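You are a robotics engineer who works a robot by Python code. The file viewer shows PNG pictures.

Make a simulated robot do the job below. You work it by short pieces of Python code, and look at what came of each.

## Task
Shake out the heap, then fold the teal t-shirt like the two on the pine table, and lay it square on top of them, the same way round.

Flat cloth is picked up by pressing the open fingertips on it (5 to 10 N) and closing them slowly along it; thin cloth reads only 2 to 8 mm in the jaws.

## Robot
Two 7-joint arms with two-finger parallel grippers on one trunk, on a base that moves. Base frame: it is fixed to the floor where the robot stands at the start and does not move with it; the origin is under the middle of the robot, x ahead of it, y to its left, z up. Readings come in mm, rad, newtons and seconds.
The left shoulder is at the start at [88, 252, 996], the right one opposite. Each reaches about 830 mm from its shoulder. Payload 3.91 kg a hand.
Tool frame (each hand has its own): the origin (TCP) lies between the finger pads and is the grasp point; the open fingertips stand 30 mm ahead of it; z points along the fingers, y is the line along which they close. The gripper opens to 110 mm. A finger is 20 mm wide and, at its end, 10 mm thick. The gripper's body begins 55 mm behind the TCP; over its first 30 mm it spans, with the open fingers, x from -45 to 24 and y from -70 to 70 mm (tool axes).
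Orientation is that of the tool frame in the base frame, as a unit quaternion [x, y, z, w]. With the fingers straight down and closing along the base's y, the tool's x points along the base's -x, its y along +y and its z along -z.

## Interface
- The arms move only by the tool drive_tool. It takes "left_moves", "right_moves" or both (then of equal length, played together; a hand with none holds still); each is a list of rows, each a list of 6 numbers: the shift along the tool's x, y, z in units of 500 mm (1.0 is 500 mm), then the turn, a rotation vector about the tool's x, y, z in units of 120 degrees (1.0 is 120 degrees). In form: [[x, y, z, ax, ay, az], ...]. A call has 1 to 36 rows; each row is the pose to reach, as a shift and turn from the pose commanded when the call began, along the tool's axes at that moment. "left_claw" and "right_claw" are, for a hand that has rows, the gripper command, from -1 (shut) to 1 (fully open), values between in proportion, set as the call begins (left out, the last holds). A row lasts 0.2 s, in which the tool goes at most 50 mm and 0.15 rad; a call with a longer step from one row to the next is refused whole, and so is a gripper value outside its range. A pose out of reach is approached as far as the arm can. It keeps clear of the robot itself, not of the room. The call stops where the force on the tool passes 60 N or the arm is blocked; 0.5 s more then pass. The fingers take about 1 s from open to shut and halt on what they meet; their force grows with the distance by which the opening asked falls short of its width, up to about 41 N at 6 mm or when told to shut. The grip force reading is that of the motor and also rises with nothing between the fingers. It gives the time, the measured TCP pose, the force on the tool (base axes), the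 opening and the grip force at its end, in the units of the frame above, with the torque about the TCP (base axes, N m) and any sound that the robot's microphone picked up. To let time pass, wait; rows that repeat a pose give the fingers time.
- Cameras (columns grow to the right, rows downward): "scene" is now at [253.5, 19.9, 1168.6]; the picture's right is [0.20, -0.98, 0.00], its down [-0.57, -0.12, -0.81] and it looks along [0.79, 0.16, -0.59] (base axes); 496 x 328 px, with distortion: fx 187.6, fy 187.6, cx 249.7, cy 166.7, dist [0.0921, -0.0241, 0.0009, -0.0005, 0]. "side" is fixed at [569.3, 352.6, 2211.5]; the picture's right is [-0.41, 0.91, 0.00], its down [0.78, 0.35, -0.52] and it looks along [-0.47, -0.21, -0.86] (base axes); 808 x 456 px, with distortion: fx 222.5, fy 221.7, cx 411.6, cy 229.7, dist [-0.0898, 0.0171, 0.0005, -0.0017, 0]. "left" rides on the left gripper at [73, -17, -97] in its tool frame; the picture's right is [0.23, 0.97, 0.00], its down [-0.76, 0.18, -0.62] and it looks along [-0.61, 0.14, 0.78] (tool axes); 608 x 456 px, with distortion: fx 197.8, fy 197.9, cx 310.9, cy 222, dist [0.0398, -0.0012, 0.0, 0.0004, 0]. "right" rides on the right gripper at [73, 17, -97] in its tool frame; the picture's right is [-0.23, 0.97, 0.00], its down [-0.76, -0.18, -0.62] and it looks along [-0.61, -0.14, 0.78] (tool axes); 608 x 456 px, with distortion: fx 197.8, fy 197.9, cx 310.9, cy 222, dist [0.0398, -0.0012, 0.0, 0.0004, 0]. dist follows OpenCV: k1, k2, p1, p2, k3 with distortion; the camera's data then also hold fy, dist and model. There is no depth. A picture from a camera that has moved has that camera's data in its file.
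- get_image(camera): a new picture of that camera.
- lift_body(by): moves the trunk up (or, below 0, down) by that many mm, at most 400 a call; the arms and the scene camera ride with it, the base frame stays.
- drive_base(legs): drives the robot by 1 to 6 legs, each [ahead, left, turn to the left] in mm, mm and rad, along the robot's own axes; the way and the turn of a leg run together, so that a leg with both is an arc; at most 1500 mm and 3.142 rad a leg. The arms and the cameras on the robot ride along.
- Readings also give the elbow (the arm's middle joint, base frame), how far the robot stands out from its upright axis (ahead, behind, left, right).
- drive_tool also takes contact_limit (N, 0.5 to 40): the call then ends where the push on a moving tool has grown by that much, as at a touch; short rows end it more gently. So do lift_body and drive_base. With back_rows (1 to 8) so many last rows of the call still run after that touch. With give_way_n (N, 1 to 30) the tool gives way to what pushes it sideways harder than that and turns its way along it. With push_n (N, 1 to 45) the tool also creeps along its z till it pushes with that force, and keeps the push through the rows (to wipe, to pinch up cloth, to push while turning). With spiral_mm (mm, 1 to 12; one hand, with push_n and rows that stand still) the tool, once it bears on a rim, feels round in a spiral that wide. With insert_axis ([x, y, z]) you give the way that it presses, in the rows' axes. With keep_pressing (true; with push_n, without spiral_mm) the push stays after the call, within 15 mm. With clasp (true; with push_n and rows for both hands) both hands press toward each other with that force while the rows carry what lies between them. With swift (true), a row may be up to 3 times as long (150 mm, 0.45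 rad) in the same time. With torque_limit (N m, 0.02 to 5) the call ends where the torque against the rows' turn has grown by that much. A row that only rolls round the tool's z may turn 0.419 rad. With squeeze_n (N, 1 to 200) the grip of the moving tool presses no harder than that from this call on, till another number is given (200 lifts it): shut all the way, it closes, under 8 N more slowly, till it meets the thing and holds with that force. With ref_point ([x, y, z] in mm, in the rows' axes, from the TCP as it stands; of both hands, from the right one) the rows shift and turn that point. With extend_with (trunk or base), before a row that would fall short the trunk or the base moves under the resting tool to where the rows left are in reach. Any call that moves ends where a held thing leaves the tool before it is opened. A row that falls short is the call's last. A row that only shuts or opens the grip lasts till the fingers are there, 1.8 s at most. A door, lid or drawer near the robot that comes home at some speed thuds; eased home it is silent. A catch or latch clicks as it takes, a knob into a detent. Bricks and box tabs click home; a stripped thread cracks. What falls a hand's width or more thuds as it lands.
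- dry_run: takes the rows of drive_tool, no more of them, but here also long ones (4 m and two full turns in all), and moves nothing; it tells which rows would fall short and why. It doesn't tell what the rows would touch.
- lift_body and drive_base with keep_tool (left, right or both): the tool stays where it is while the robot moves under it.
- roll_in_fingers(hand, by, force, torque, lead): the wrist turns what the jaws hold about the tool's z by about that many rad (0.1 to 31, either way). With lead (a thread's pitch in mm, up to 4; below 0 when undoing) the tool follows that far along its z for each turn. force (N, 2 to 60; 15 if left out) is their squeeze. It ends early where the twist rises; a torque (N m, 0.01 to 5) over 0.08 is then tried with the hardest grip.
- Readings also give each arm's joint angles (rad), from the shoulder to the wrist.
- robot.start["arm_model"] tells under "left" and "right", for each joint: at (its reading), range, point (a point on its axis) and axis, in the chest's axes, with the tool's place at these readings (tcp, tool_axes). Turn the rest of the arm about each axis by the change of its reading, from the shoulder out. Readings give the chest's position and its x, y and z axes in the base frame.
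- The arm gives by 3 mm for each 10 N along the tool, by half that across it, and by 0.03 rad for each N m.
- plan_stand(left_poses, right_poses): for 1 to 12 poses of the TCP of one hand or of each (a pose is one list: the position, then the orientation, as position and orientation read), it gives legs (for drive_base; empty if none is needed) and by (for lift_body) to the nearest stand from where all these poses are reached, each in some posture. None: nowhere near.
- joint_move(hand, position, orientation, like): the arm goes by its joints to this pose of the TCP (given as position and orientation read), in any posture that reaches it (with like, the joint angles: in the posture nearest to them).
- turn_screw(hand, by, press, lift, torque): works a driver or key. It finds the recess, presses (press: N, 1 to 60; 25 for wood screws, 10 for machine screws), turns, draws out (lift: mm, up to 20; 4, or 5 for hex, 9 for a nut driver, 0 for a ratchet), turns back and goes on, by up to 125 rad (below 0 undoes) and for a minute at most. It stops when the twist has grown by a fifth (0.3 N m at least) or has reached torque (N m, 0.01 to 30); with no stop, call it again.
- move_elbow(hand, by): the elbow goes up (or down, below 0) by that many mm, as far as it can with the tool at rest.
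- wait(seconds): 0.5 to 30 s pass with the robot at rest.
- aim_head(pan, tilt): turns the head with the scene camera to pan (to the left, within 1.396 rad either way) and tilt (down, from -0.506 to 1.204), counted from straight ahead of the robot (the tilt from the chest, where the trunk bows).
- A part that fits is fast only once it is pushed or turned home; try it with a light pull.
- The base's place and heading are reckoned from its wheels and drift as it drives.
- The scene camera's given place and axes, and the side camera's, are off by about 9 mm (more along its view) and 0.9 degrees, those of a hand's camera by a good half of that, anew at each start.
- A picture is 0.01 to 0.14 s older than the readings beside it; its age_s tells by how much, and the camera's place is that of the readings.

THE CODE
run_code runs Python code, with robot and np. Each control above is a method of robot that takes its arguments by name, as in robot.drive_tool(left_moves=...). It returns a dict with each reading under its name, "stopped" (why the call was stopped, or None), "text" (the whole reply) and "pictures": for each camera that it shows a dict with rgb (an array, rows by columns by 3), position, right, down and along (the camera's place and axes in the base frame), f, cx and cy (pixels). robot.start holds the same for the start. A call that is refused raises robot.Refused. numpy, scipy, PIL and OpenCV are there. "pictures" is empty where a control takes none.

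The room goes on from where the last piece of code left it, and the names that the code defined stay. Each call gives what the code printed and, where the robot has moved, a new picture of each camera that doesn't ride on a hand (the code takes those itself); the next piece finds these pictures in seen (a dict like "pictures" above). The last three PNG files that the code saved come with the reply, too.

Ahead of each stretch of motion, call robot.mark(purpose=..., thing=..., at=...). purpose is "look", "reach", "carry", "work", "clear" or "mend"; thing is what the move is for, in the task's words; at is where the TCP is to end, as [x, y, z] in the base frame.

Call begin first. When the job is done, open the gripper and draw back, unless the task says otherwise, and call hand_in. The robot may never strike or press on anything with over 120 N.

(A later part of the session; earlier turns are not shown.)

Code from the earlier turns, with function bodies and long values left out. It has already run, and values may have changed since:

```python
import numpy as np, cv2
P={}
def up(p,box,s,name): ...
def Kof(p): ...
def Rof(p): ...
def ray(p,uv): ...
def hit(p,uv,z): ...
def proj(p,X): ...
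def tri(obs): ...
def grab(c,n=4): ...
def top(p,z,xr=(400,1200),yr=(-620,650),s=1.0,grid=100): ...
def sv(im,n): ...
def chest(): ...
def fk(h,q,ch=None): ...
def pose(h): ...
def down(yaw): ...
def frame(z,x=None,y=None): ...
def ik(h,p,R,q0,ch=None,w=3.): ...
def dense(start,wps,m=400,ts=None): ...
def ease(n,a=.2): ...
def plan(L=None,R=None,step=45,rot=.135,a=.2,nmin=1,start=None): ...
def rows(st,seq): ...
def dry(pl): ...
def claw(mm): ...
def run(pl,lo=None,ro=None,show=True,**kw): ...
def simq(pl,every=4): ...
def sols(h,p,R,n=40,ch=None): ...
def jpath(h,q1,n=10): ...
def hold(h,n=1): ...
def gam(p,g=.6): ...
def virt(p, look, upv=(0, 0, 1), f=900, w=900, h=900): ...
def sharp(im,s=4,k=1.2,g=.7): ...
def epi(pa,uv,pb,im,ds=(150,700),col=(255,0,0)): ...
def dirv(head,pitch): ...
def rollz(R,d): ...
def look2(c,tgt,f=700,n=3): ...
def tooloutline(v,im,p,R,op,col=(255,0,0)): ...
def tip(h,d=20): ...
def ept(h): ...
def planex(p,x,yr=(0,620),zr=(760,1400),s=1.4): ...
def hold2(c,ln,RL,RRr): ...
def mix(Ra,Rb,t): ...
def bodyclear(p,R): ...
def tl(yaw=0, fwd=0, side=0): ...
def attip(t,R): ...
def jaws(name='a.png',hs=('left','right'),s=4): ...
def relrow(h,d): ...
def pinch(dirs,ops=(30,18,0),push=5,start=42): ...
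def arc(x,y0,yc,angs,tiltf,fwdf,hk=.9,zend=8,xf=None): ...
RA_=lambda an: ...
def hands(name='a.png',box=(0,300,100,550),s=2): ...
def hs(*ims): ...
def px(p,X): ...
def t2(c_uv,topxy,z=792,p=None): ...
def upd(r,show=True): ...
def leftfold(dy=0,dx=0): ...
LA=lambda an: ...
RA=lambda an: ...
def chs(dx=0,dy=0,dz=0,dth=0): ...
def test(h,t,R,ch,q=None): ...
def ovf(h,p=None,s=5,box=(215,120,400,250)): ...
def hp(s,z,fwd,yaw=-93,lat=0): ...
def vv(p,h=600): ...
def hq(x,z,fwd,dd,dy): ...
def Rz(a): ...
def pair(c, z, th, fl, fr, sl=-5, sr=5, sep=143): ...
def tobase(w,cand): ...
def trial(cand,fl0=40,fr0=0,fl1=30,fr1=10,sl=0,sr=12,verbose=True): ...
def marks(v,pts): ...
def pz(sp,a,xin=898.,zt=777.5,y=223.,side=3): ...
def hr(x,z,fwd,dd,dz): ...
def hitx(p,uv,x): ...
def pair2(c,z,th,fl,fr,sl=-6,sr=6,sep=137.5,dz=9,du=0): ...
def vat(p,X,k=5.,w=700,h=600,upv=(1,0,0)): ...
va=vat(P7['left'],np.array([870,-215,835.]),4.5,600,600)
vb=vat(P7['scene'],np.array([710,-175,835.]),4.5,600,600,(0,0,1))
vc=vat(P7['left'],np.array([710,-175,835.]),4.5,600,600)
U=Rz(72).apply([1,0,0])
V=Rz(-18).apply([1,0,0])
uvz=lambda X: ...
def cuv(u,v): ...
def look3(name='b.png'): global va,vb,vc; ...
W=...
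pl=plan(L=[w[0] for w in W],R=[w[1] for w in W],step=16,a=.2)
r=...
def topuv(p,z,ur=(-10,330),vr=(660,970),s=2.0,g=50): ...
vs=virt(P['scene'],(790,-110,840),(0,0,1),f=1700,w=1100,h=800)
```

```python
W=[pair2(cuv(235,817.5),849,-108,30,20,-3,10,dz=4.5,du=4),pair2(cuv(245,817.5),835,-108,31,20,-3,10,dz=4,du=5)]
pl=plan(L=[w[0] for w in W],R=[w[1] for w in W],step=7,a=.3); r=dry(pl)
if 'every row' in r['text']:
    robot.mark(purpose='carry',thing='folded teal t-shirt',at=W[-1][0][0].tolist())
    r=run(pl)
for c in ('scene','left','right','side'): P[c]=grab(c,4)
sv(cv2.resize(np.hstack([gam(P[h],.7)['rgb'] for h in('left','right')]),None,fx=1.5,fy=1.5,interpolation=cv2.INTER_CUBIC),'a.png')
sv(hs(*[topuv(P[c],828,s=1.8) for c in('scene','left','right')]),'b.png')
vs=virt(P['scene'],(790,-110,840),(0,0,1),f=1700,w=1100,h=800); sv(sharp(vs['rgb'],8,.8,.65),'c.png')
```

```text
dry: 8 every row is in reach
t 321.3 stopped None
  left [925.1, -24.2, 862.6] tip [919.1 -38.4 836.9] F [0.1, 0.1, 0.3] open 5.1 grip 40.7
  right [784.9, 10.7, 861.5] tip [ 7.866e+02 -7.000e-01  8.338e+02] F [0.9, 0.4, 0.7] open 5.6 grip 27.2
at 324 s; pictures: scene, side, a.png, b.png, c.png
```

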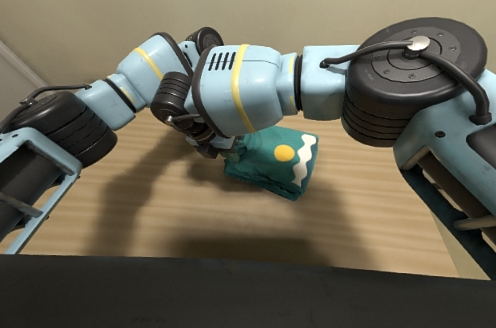

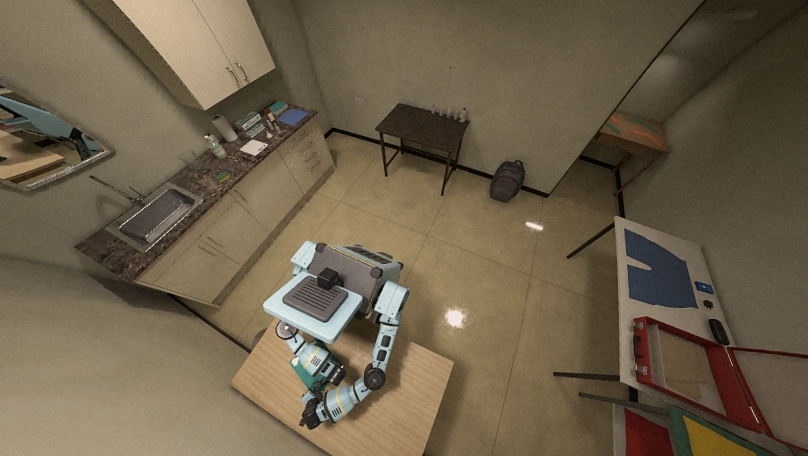

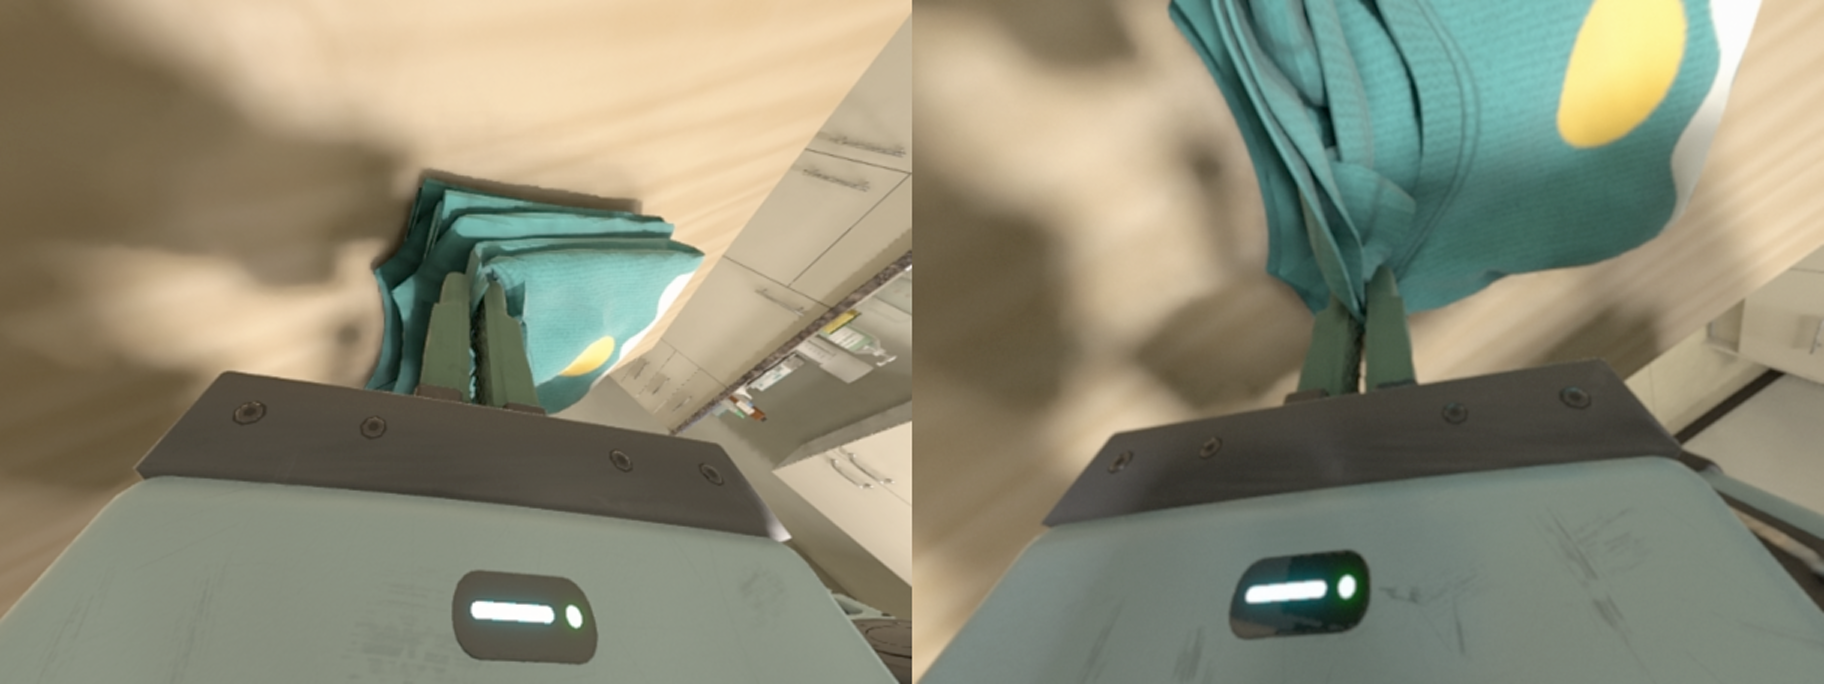

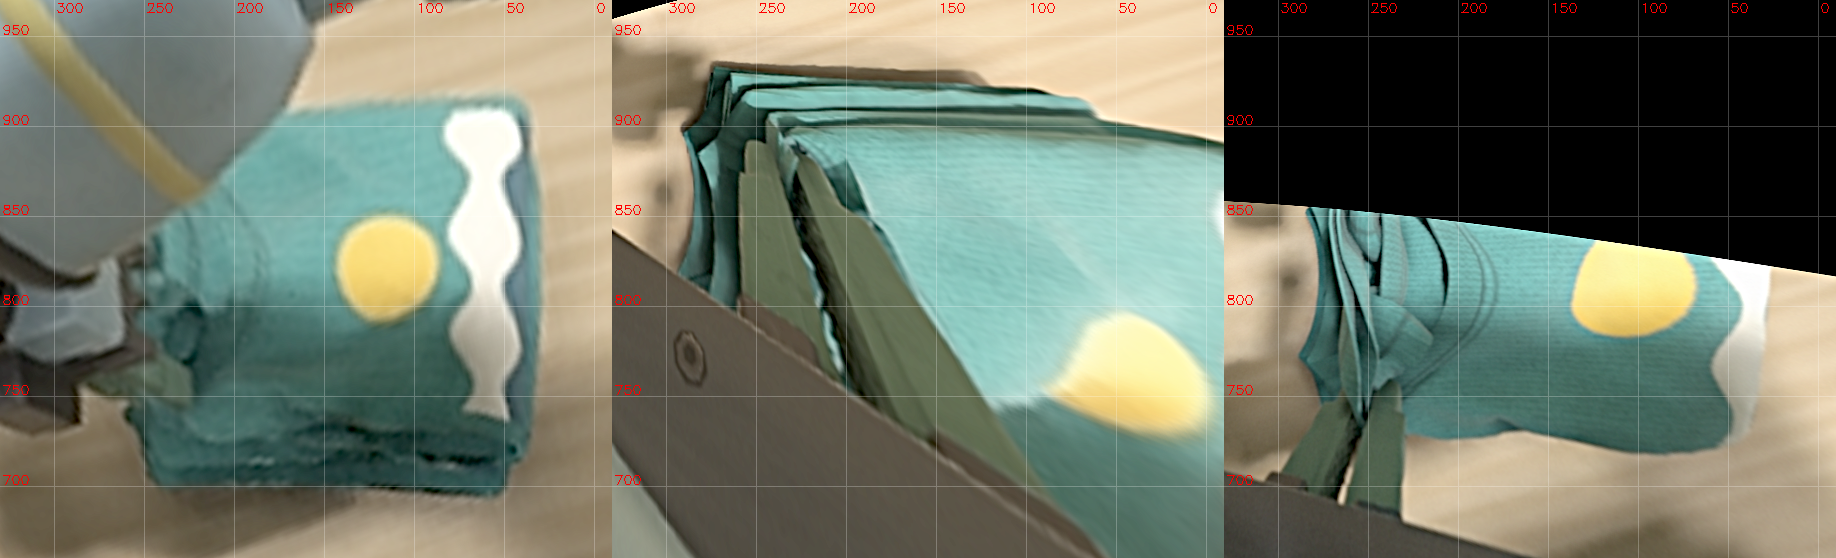

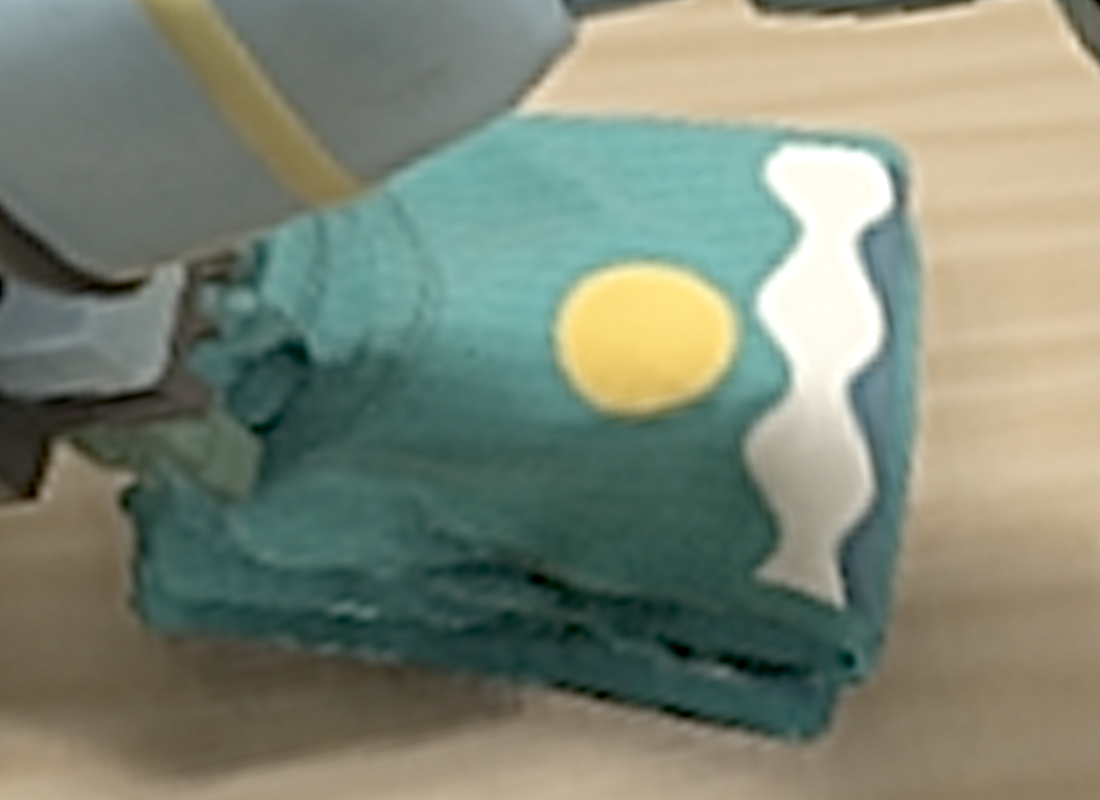

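```python
W=[pair2(cuv(252,817.5),839,-108,31,19,-3,10,dz=3,du=5),pair2(cuv(270,817.5),839,-108,28,15,-3,10,dz=2,du=3),pair2(cuv(288,817.5),842,-108,25,11,-3,10,dz=2,du=0),pair2(cuv(298,817.5),880,-108,24,6,-3,10,dz=0,du=0)]
pl=plan(L=[w[0] for w in W],R=[w[1] for w in W],step=12,a=.15); r=dry(pl); simq(pl,3)
```

```text
dry: 12 every row is in reach
left 0 [926. -22. 864.] [ 1.76  0.24 -1.26  0.96  1.72 -1.46 -2.83] err 0.0 elbow [ 706.  236. 1032.]
left 3 [932.  -4. 866.] [ 1.78  0.26 -1.27  0.95  1.71 -1.48 -2.84] err 0.0 elbow [ 707.  240. 1038.]
left 6 [938.  12. 871.] [ 1.81  0.27 -1.3   0.95  1.68 -1.51 -2.84] err 0.0 elbow [ 708.  245. 1046.]
left 9 [940.  20. 894.] [ 1.84  0.29 -1.29  0.97  1.69 -1.54 -2.83] err 0.0 elbow [ 709.  250. 1058.]
left 11 [940.  21. 907.] [ 1.86  0.29 -1.28  0.97  1.7  -1.56 -2.81] err 0.0 elbow [ 710.  251. 1065.]
right 0 [786.  13. 863.] [ 2.11 -0.27 -1.91  1.19 -1.5   1.63  1.73] err 0.0 elbow [ 703. -204. 1126.]
right 3 [792.  31. 866.] [ 2.11 -0.28 -1.89  1.16 -1.52  1.58  1.73] err 0.0 elbow [ 702. -200. 1127.]
right 6 [798.  50. 871.] [ 2.11 -0.3  -1.86  1.14 -1.54  1.53  1.73] err 0.0 elbow [ 700. -196. 1127.]
right 9 [800.  56. 895.] [ 2.15 -0.27 -1.82  1.18 -1.54  1.51  1.75] err 0.0 elbow [ 703. -205. 1141.]
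right 11 [800.  57. 909.] [ 2.18 -0.25 -1.8   1.21 -1.53  1.51  1.76] err 0.0 elbow [ 704. -210. 1150.]
at 327 s; pictures: scene, side
```

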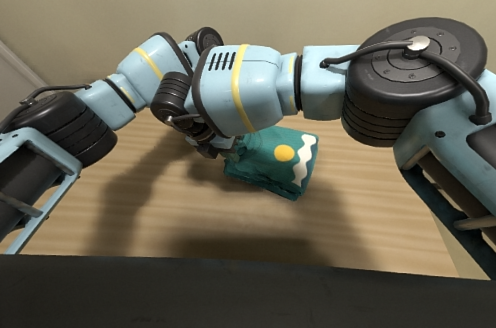

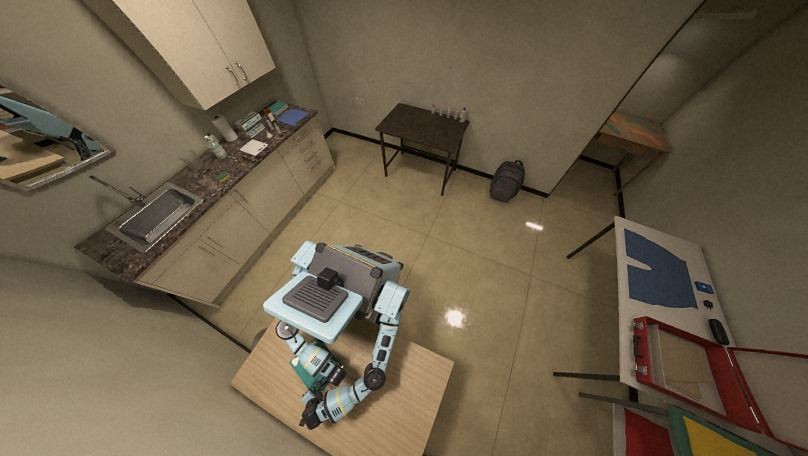

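```python
robot.mark(purpose='clear',thing='folded teal t-shirt on the stack',at=W[-1][0][0].tolist())
pl=plan(L=[W[0][0]],R=[W[0][1]],nmin=2,a=.01)
r=run(pl,lo=20,ro=20)
jaws('c.png')
pl=plan(L=[w[0] for w in W[1:]],R=[w[1] for w in W[1:]],step=12,a=.15)
if not r['stopped']: r=run(pl)
for c in ('scene','left','right','side'): P[c]=grab(c,4)
sv(cv2.resize(np.hstack([gam(P[h],.7)['rgb'] for h in('left','right')]),None,fx=1.5,fy=1.5,interpolation=cv2.INTER_CUBIC),'a.png')
sv(hs(*[topuv(P[c],828,s=1.8) for c in('scene','left','right')]),'b.png')
```

```text
t 328.0 stopped None
  left [927.7, -18.0, 865.8] tip [921.5 -32.1 840. ] F [0.3, 0.3, -0.1] open 20.1 grip 0.1
  right [787.8, 16.9, 864.9] tip [789.8   6.3 836.9] F [0.6, 0.4, -1.2] open 19.6 grip 0.5
t 330.7 stopped None
  left [940.7, 21.2, 907.2] tip [935.2   9.8 880. ] F [-0.1, 0.7, -0.2] open 20.1 grip 0.1
  right [800.7, 56.4, 909.3] tip [804.6  51.8 879.9] F [0.2, 0.8, -0.7] open 19.6 grip 0.1
at 331 s; pictures: scene, side, c.png, a.png, b.png
```

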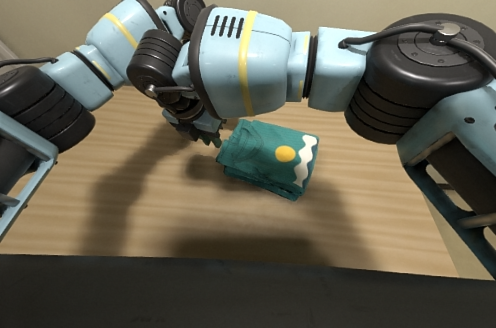

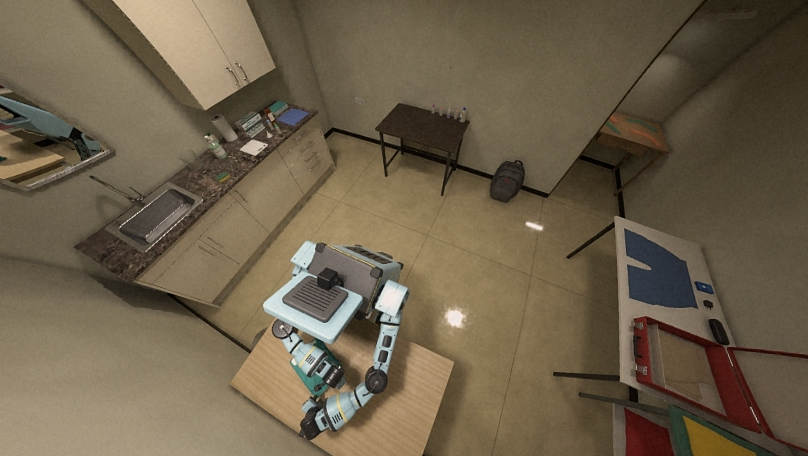

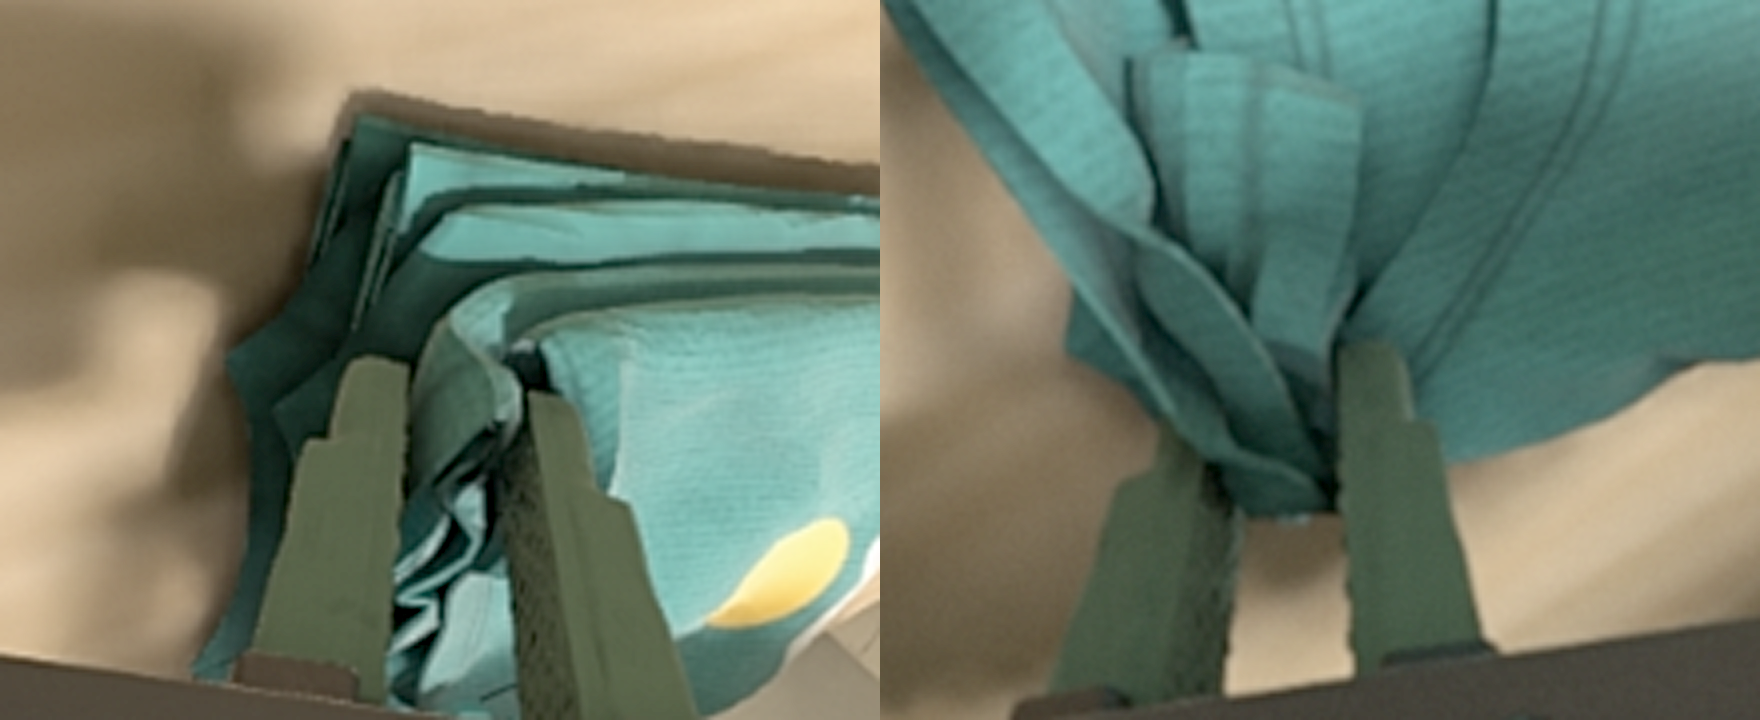

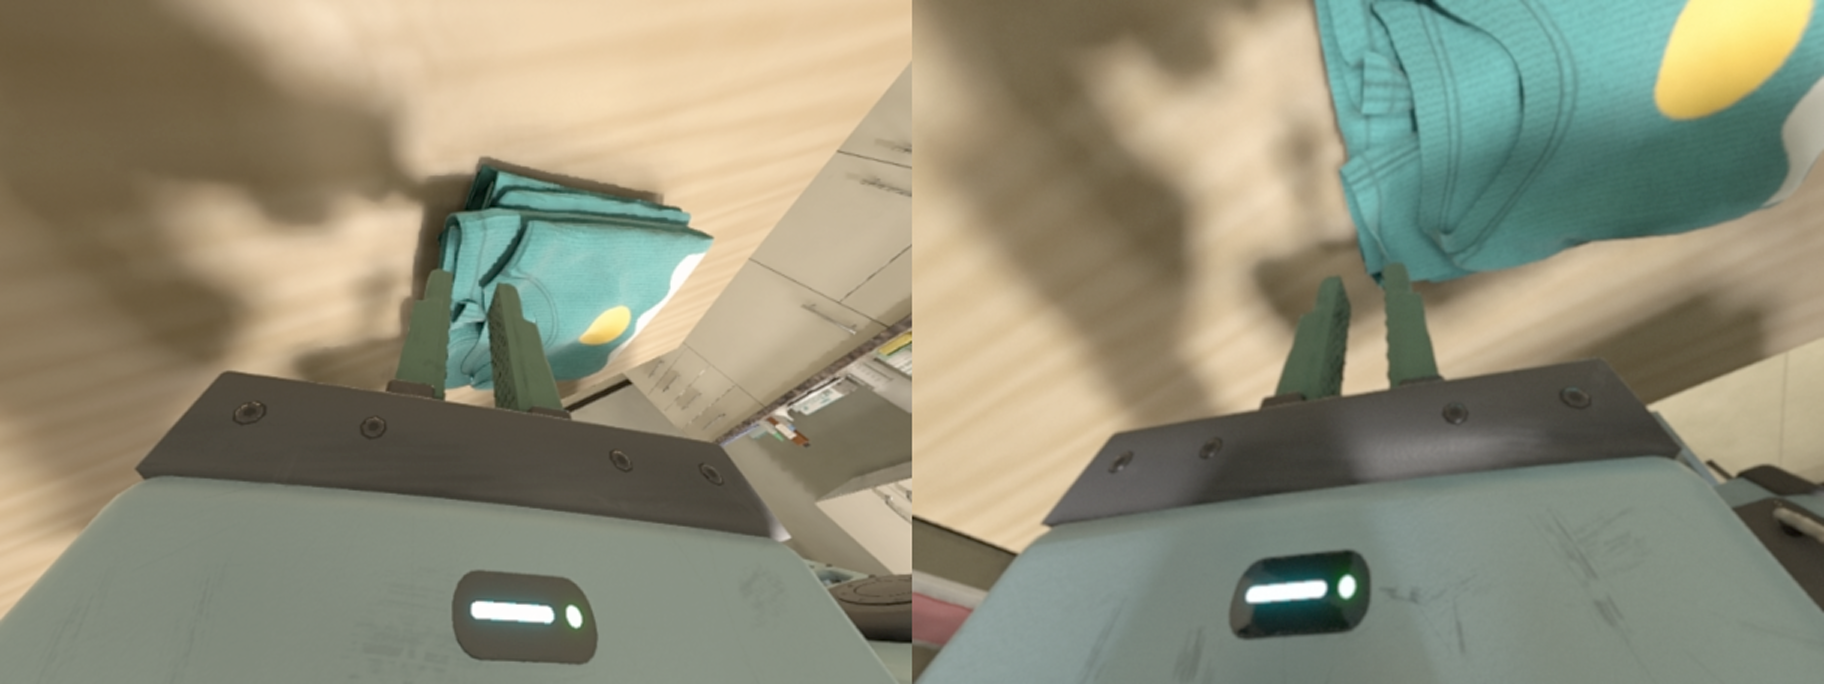

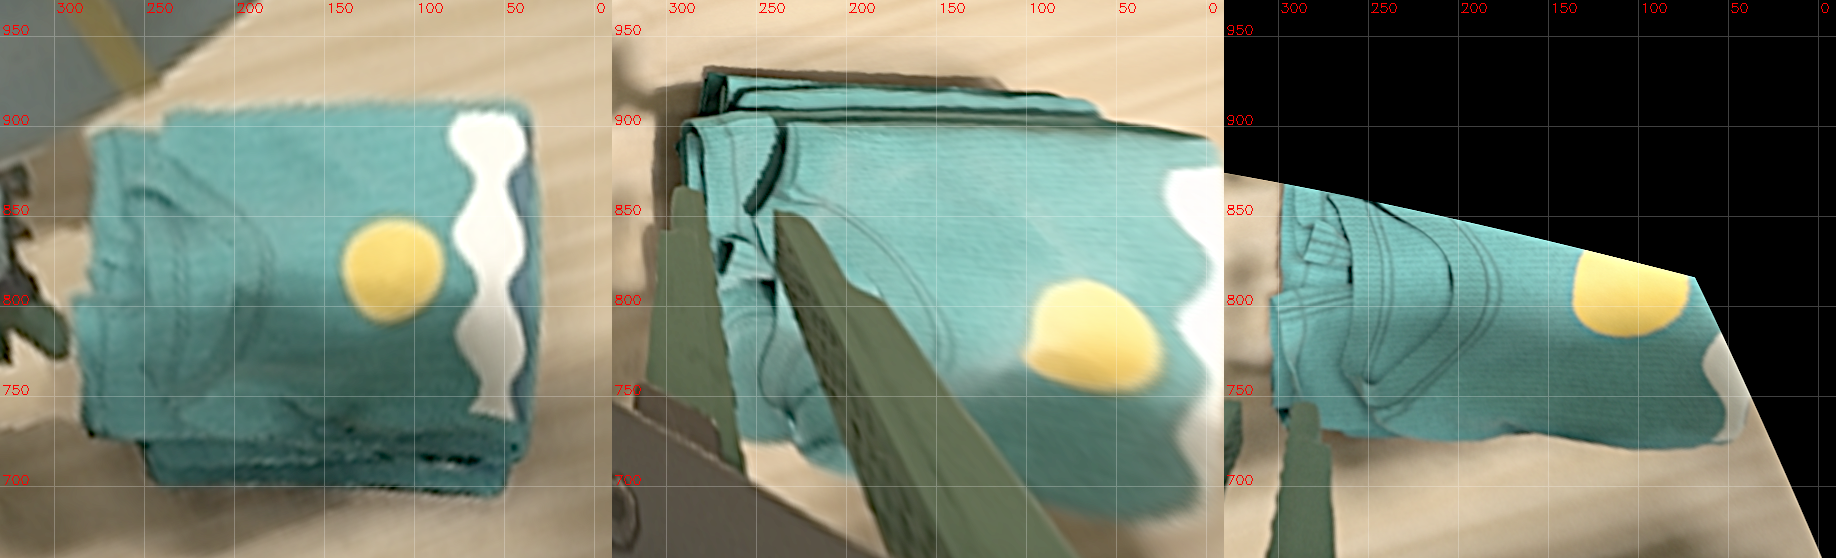

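```python
for c in ('scene','left','right','side'): P[c]=grab(c,8)
P8=dict(P)
def X3(u,v,z): return u*U+v*V+np.array([0,0,z])
v1=vat(P['left'],X3(245,880,830),6.5,900,800,(0,0,1)); v2=vat(P['right'],X3(250,765,830),6.5,900,800,tuple(V))
sv(hs(sharp(v1['rgb'],8,.8,.6),sharp(v2['rgb'],8,.8,.6)),'a.png')
v3=vat(P['scene'],X3(200,790,830),5,1000,900,(0,0,1)); v4=vat(P['left'],X3(245,760,830),6.5,800,900,(0,0,1))
sv(hs(sharp(v3['rgb'],9,1,.55),sharp(v4['rgb'],8,.8,.6)),'b.png')
for c in('scene','left','right'): print(c,uvz(np.array(P[c]['position'])),P[c]['position'][2])
```

```text
scene (96.7, 510.8) 1265.3
left (365.0, 966.9) 984.2
right (296.2, 799.6) 1018.8
at 331 s; pictures: a.png, b.png
```

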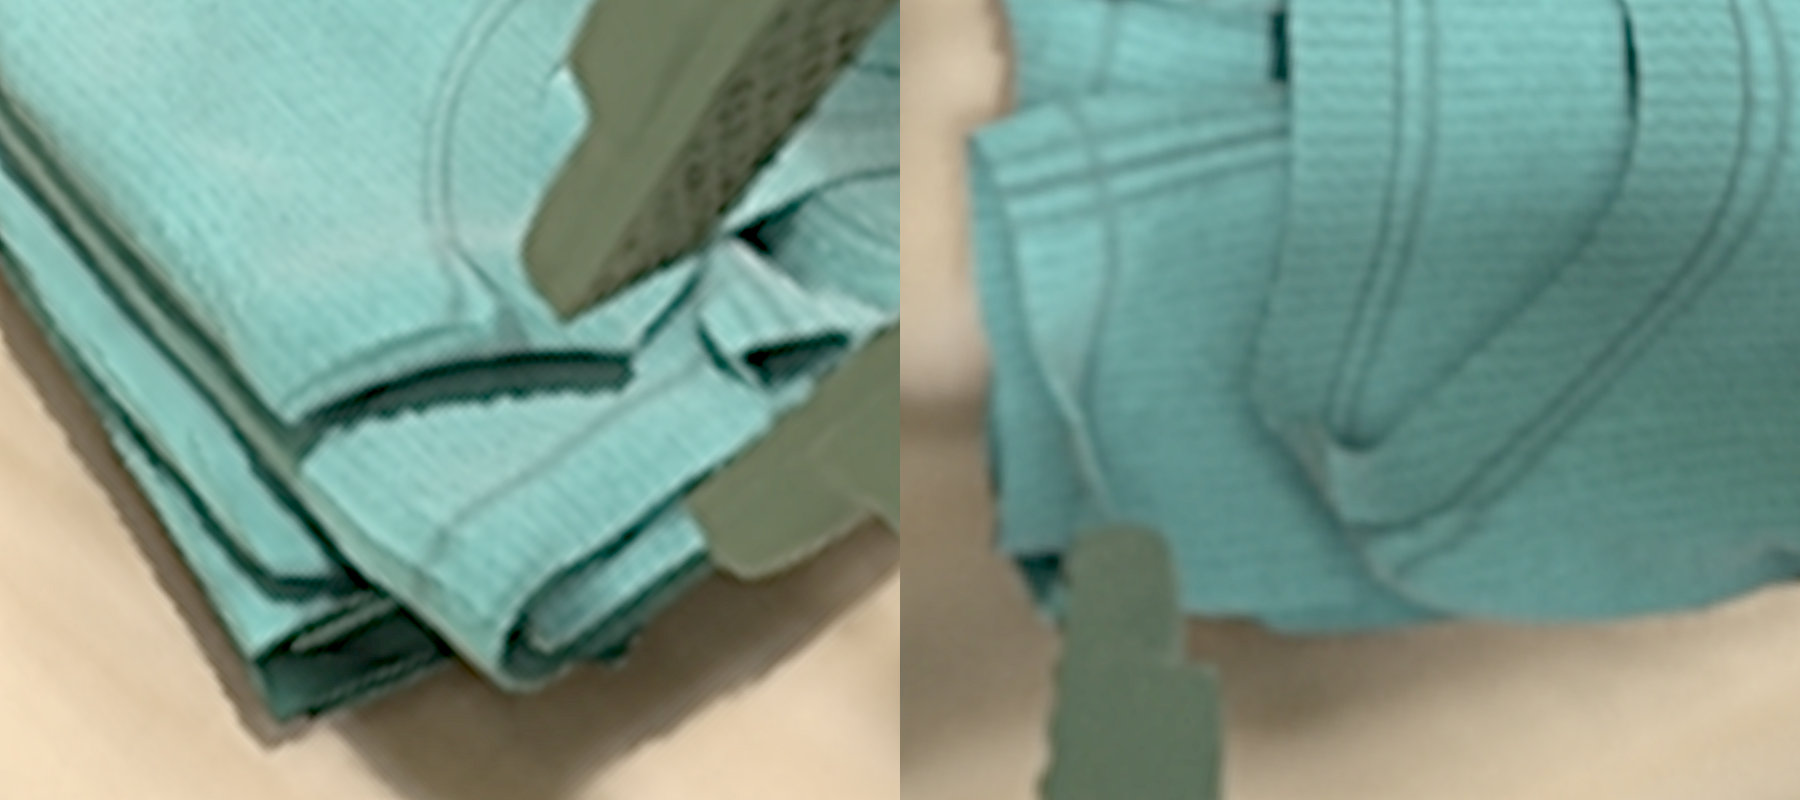

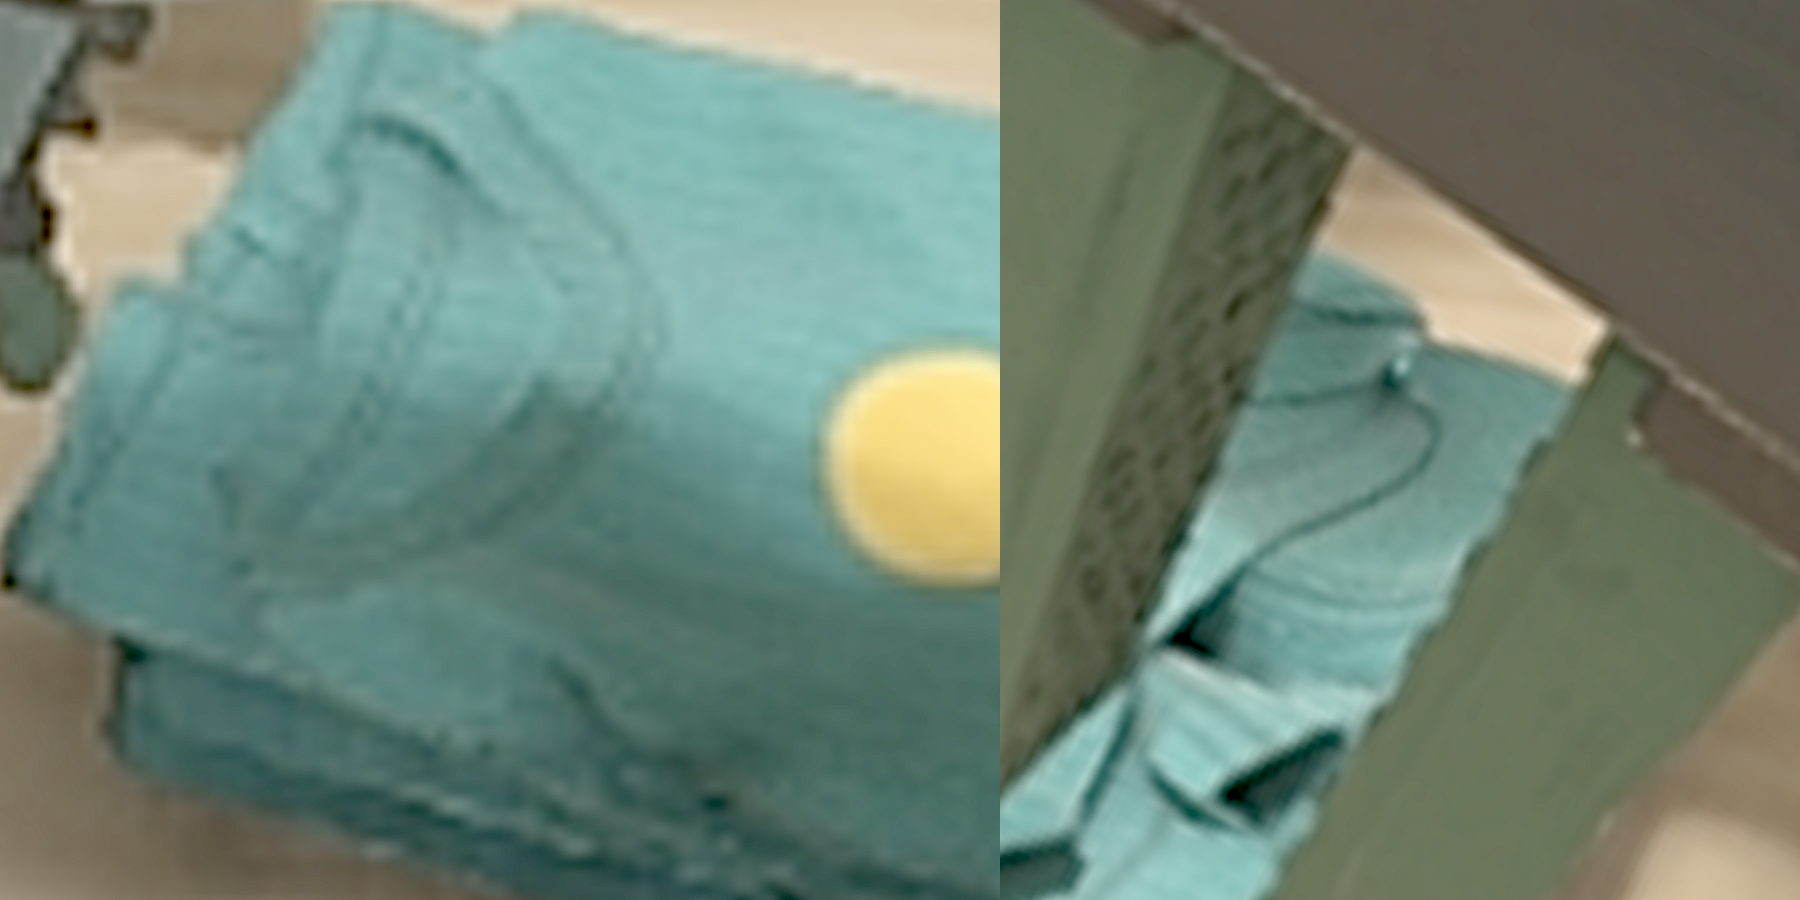

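```python
def cor(p,c):
    q=dict(p)
    if c=='scene': q['position']=np.array(p['position'])+[9,7,0]
    else:
        r_=np.array(p['right']); d_=np.array(p['down'])
        q['position']=np.array(p['position'])+({'left':-2.3*r_-2.2*d_,'right':5.0*r_+1.7*d_}[c])
    return q
def vc_(v,c,p): q=dict(v); q['position']=cor(p,c)['position']; return q
c1,c2,c3,c4=vc_(v1,'left',P8['left']),vc_(v2,'right',P8['right']),vc_(v3,'scene',P8['scene']),vc_(v4,'left',P8['left'])
for k,o in {'near hem flap inner corner':[(c2,(72,137)),(c3,(118,280))],'far collar tip':[(c1,(635,355)),(c3,(345,150))],'far shoulder corner':[(c1,(283,425)),(c3,(520,12))],'far hem corner':[(c1,(500,655)),(c3,(330,8))],'near collar junction':[(c2,(445,450)),(c4,(395,375)),(c3,(243,548))],'near hem corner':[(c2,(105,555)),(c3,(10,545))]}.items():
    X,e=tri(o); print(k,uvz(X),X[2],e)
sv(hs(ovf('left',cor(P8['left'],'left')),ovf('right',cor(P8['right'],'right'))),'a.png')
sv(hs(*[topuv(cor(P8[c],c),833,(190,320),(700,930),4,10) for c in('scene','left','right')]),'b.png')
```

```text
near hem flap inner corner (297.5, 802.7) 838.0 [2.0, 2.0]
far collar tip (264.2, 856.2) 835.5 [2.7, 2.7]
far shoulder corner (244.1, 907.0) 835.2 [1.5, 1.5]
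far hem corner (288.2, 901.3) 825.6 [1.4, 1.4]
near collar junction (245.6, 755.3) 836.4 [1.9, 2.9, 1.6]
near hem corner (295.1, 742.0) 828.0 [3.1, 3.1]
at 331 s; pictures: a.png, b.png
```

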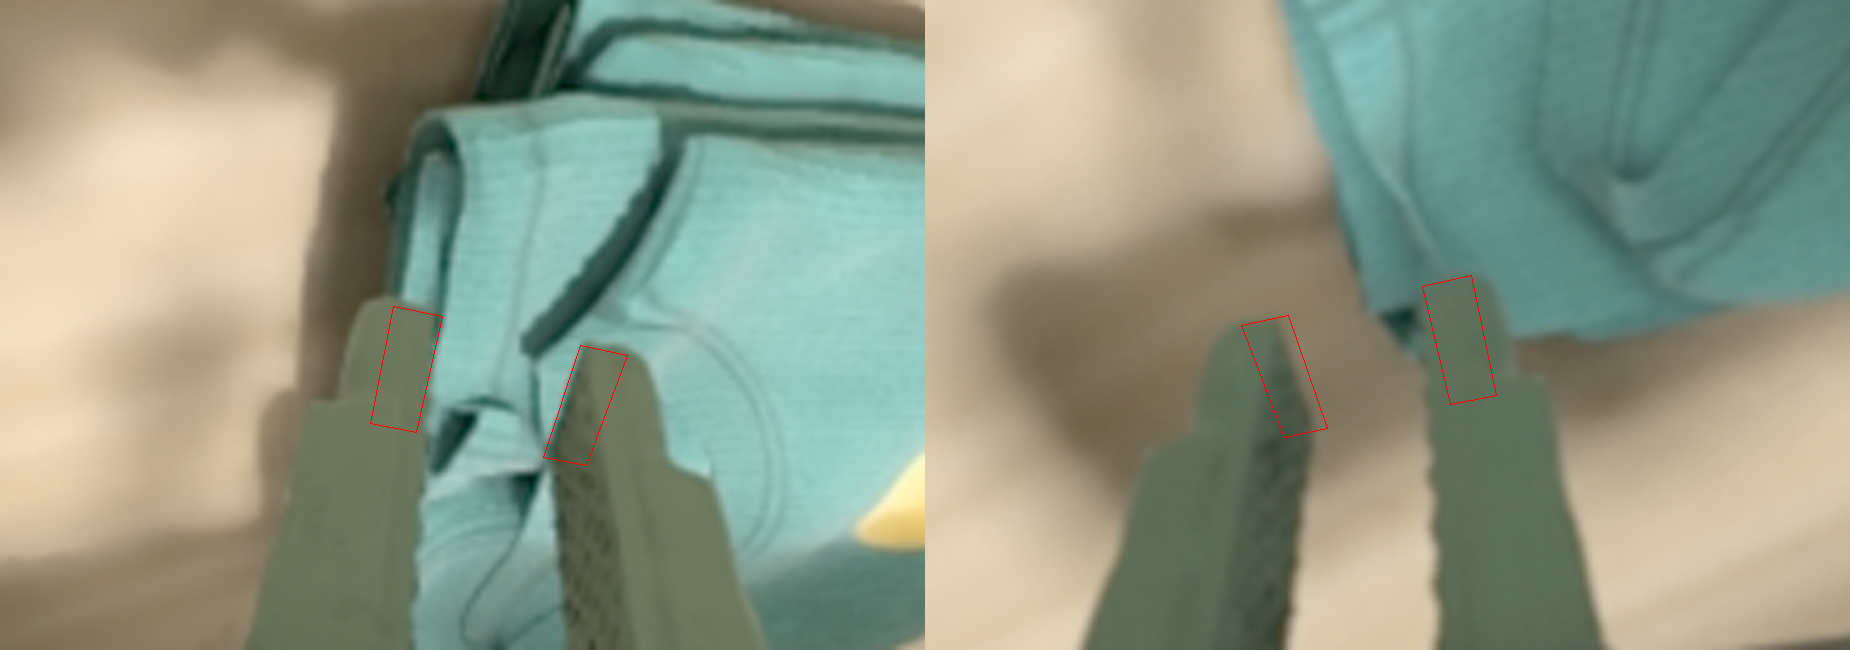

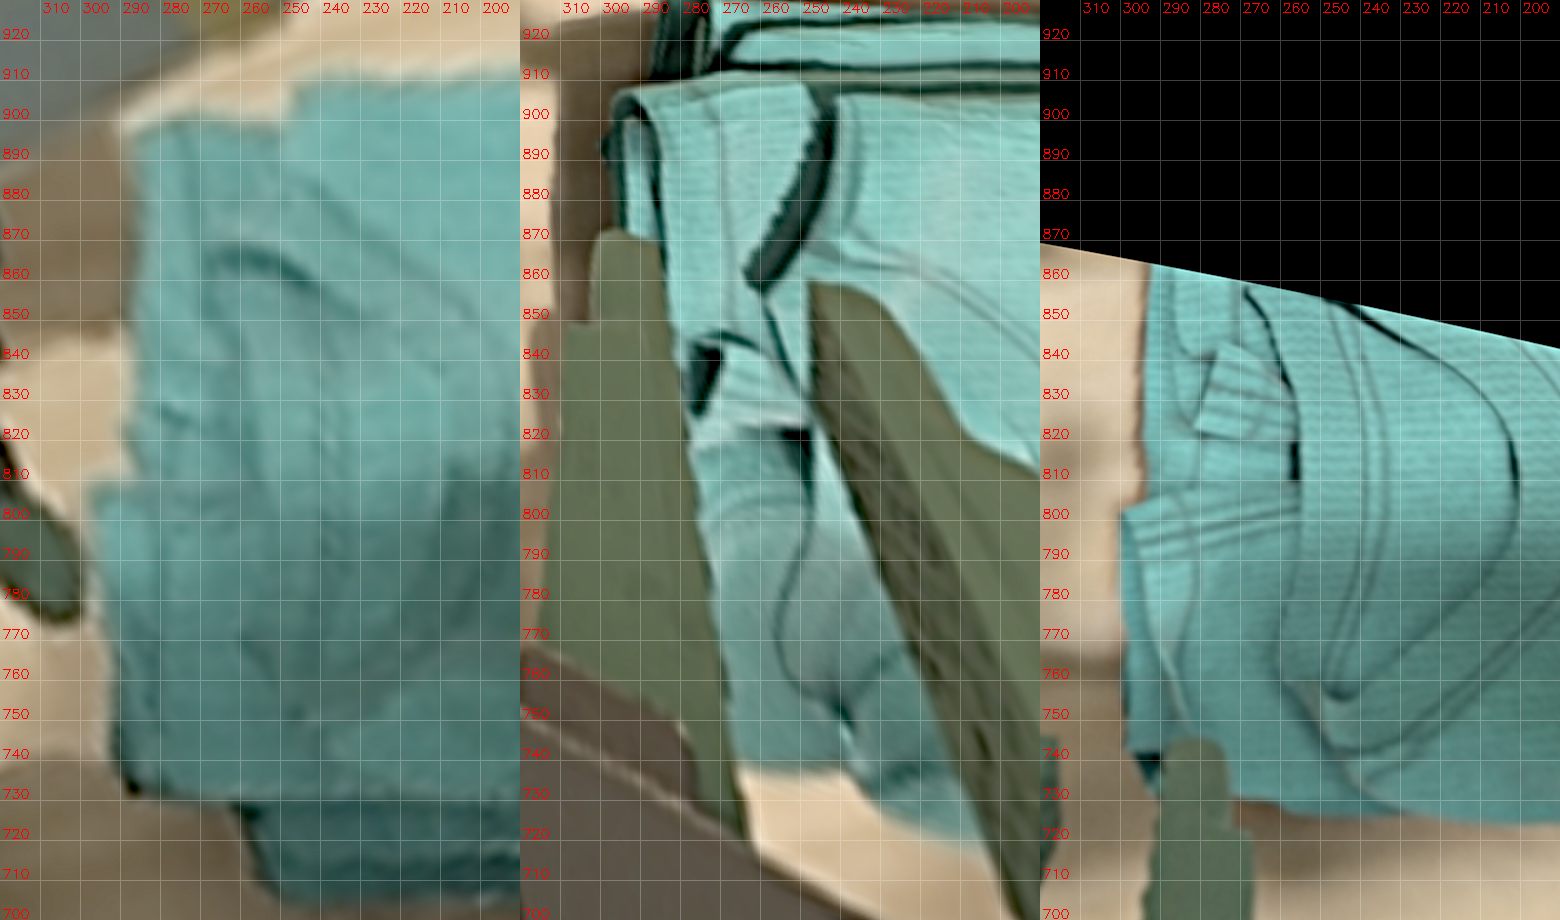

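```python
def lp(u,z,a=40,sp=22,v=882,th=-109,side=-2):
    # left pose from the place of the lower finger's pad edge
    A=np.radians(a); return attip(X3(u-sp/2*np.cos(A),v,z+sp/2*np.sin(A)),Rz(th)*tl(-90,a,side))
def rp(u,z,a=6,v=752,th=-102,side=6): return attip(X3(u,v,z),Rz(th)*tl(-90,a,side))
L=[lp(275,856,34),lp(259,839),lp(243,830),lp(250,860,35),lp(272,850,35),lp(272,832,35),lp(305,838,30)]
R=[rp(262,866,side=8),rp(247,846),rp(246,828),rp(238,860,10),rp(262,850,15),rp(262,836,15),rp(295,840,10)]
pl=plan(L=L,R=R,step=14,a=.01); r=dry(pl); simq(pl,5)
```

```text
dry: 23 every row is in reach
left 0 [938.  17. 905.] [ 1.85  0.29 -1.28  0.97  1.72 -1.55 -2.82] err 0.0 elbow [ 709.  252. 1061.]
left 5 [927.  -5. 886.] [ 1.77  0.3  -1.23  0.99  1.78 -1.48 -2.86] err 0.0 elbow [ 704.  253. 1037.]
left 10 [919. -31. 861.] [ 1.7   0.26 -1.2   0.95  1.82 -1.43 -2.91] err 0.0 elbow [ 700.  241. 1016.]
left 15 [923. -18. 889.] [ 1.77  0.28 -1.23  1.01  1.79 -1.47 -2.84] err 0.0 elbow [ 705.  249. 1036.]
left 20 [929.  -0. 863.] [ 1.75  0.29 -1.25  0.97  1.76 -1.46 -2.89] err 0.0 elbow [ 702.  251. 1030.]
left 22 [936.  22. 869.] [ 1.78  0.31 -1.26  0.96  1.74 -1.49 -2.9 ] err 0.0 elbow [ 703.  259. 1039.]
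right 0 [799.  50. 908.] [ 2.1  -0.21 -1.7   1.25 -1.63  1.58  1.75] err 0.0 elbow [ 710. -222. 1130.]
right 5 [792.  20. 895.] [ 2.08 -0.1  -1.72  1.4  -1.65  1.55  1.71] err 0.0 elbow [ 719. -257. 1124.]
right 10 [789.   5. 859.] [ 2.02 -0.06 -1.75  1.42 -1.67  1.5   1.71] err 0.0 elbow [ 721. -270. 1103.]
right 15 [790.   9. 887.] [ 2.07 -0.14 -1.74  1.33 -1.6   1.63  1.67] err 0.0 elbow [ 716. -246. 1120.]
right 20 [797.  31. 865.] [ 2.03 -0.23 -1.77  1.18 -1.62  1.61  1.61] err 0.0 elbow [ 708. -217. 1106.]
right 22 [804.  54. 869.] [ 2.03 -0.28 -1.75  1.09 -1.62  1.58  1.58] err 0.0 elbow [ 702. -201. 1105.]
at 331 s; pictures: scene, side
```

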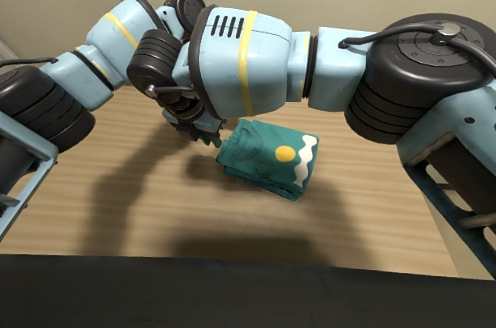

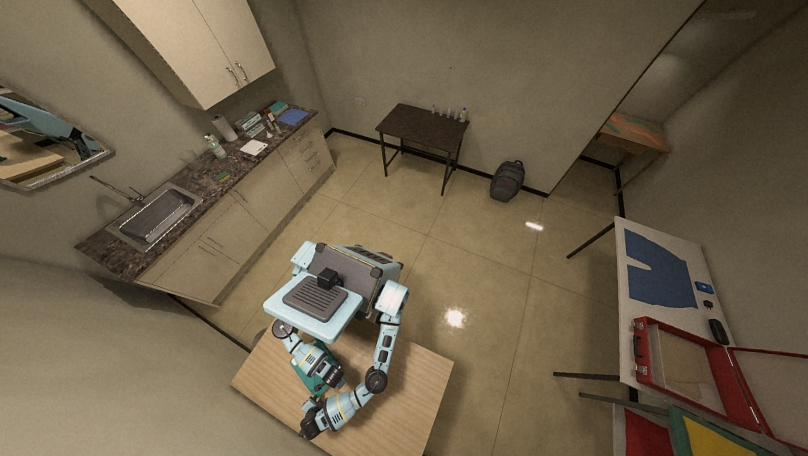

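```python
L=[lp(275,856,34),lp(259,840)]; R=[rp(262,866,side=8),rp(247,845)]
pl=plan(L=L,R=R,step=14); r=dry(pl)
if 'every row' in r['text']:
    robot.mark(purpose='mend',thing='shoulders of the teal t-shirt, to cover its hem',at=lp(243,830)[0].tolist())
    r=run(pl,lo=22,ro=32)
jaws('a.png')
P9=dict(P)
w1=vat(P['left'],X3(245,880,830),6.5,900,800,(0,0,1)); w2=vat(P['right'],X3(250,765,830),6.5,900,800,tuple(V))
sv(hs(sharp(w1['rgb'],8,.8,.6),sharp(w2['rgb'],8,.8,.6)),'b.png')
```

```text
dry: 6 every row is in reach
t 332.5 stopped None
  left [923.7, -16.6, 869.7] tip [916.4 -34.4 846.7] F [0.4, 0.3, -0.2] open 23.1 grip 0.0
  right [788.6, 6.0, 874.0] tip [791.2   2.4 844.3] F [0.4, 0.9, -0.4] open 31.6 grip 0.1
at 333 s; pictures: scene, side, a.png, b.png
```

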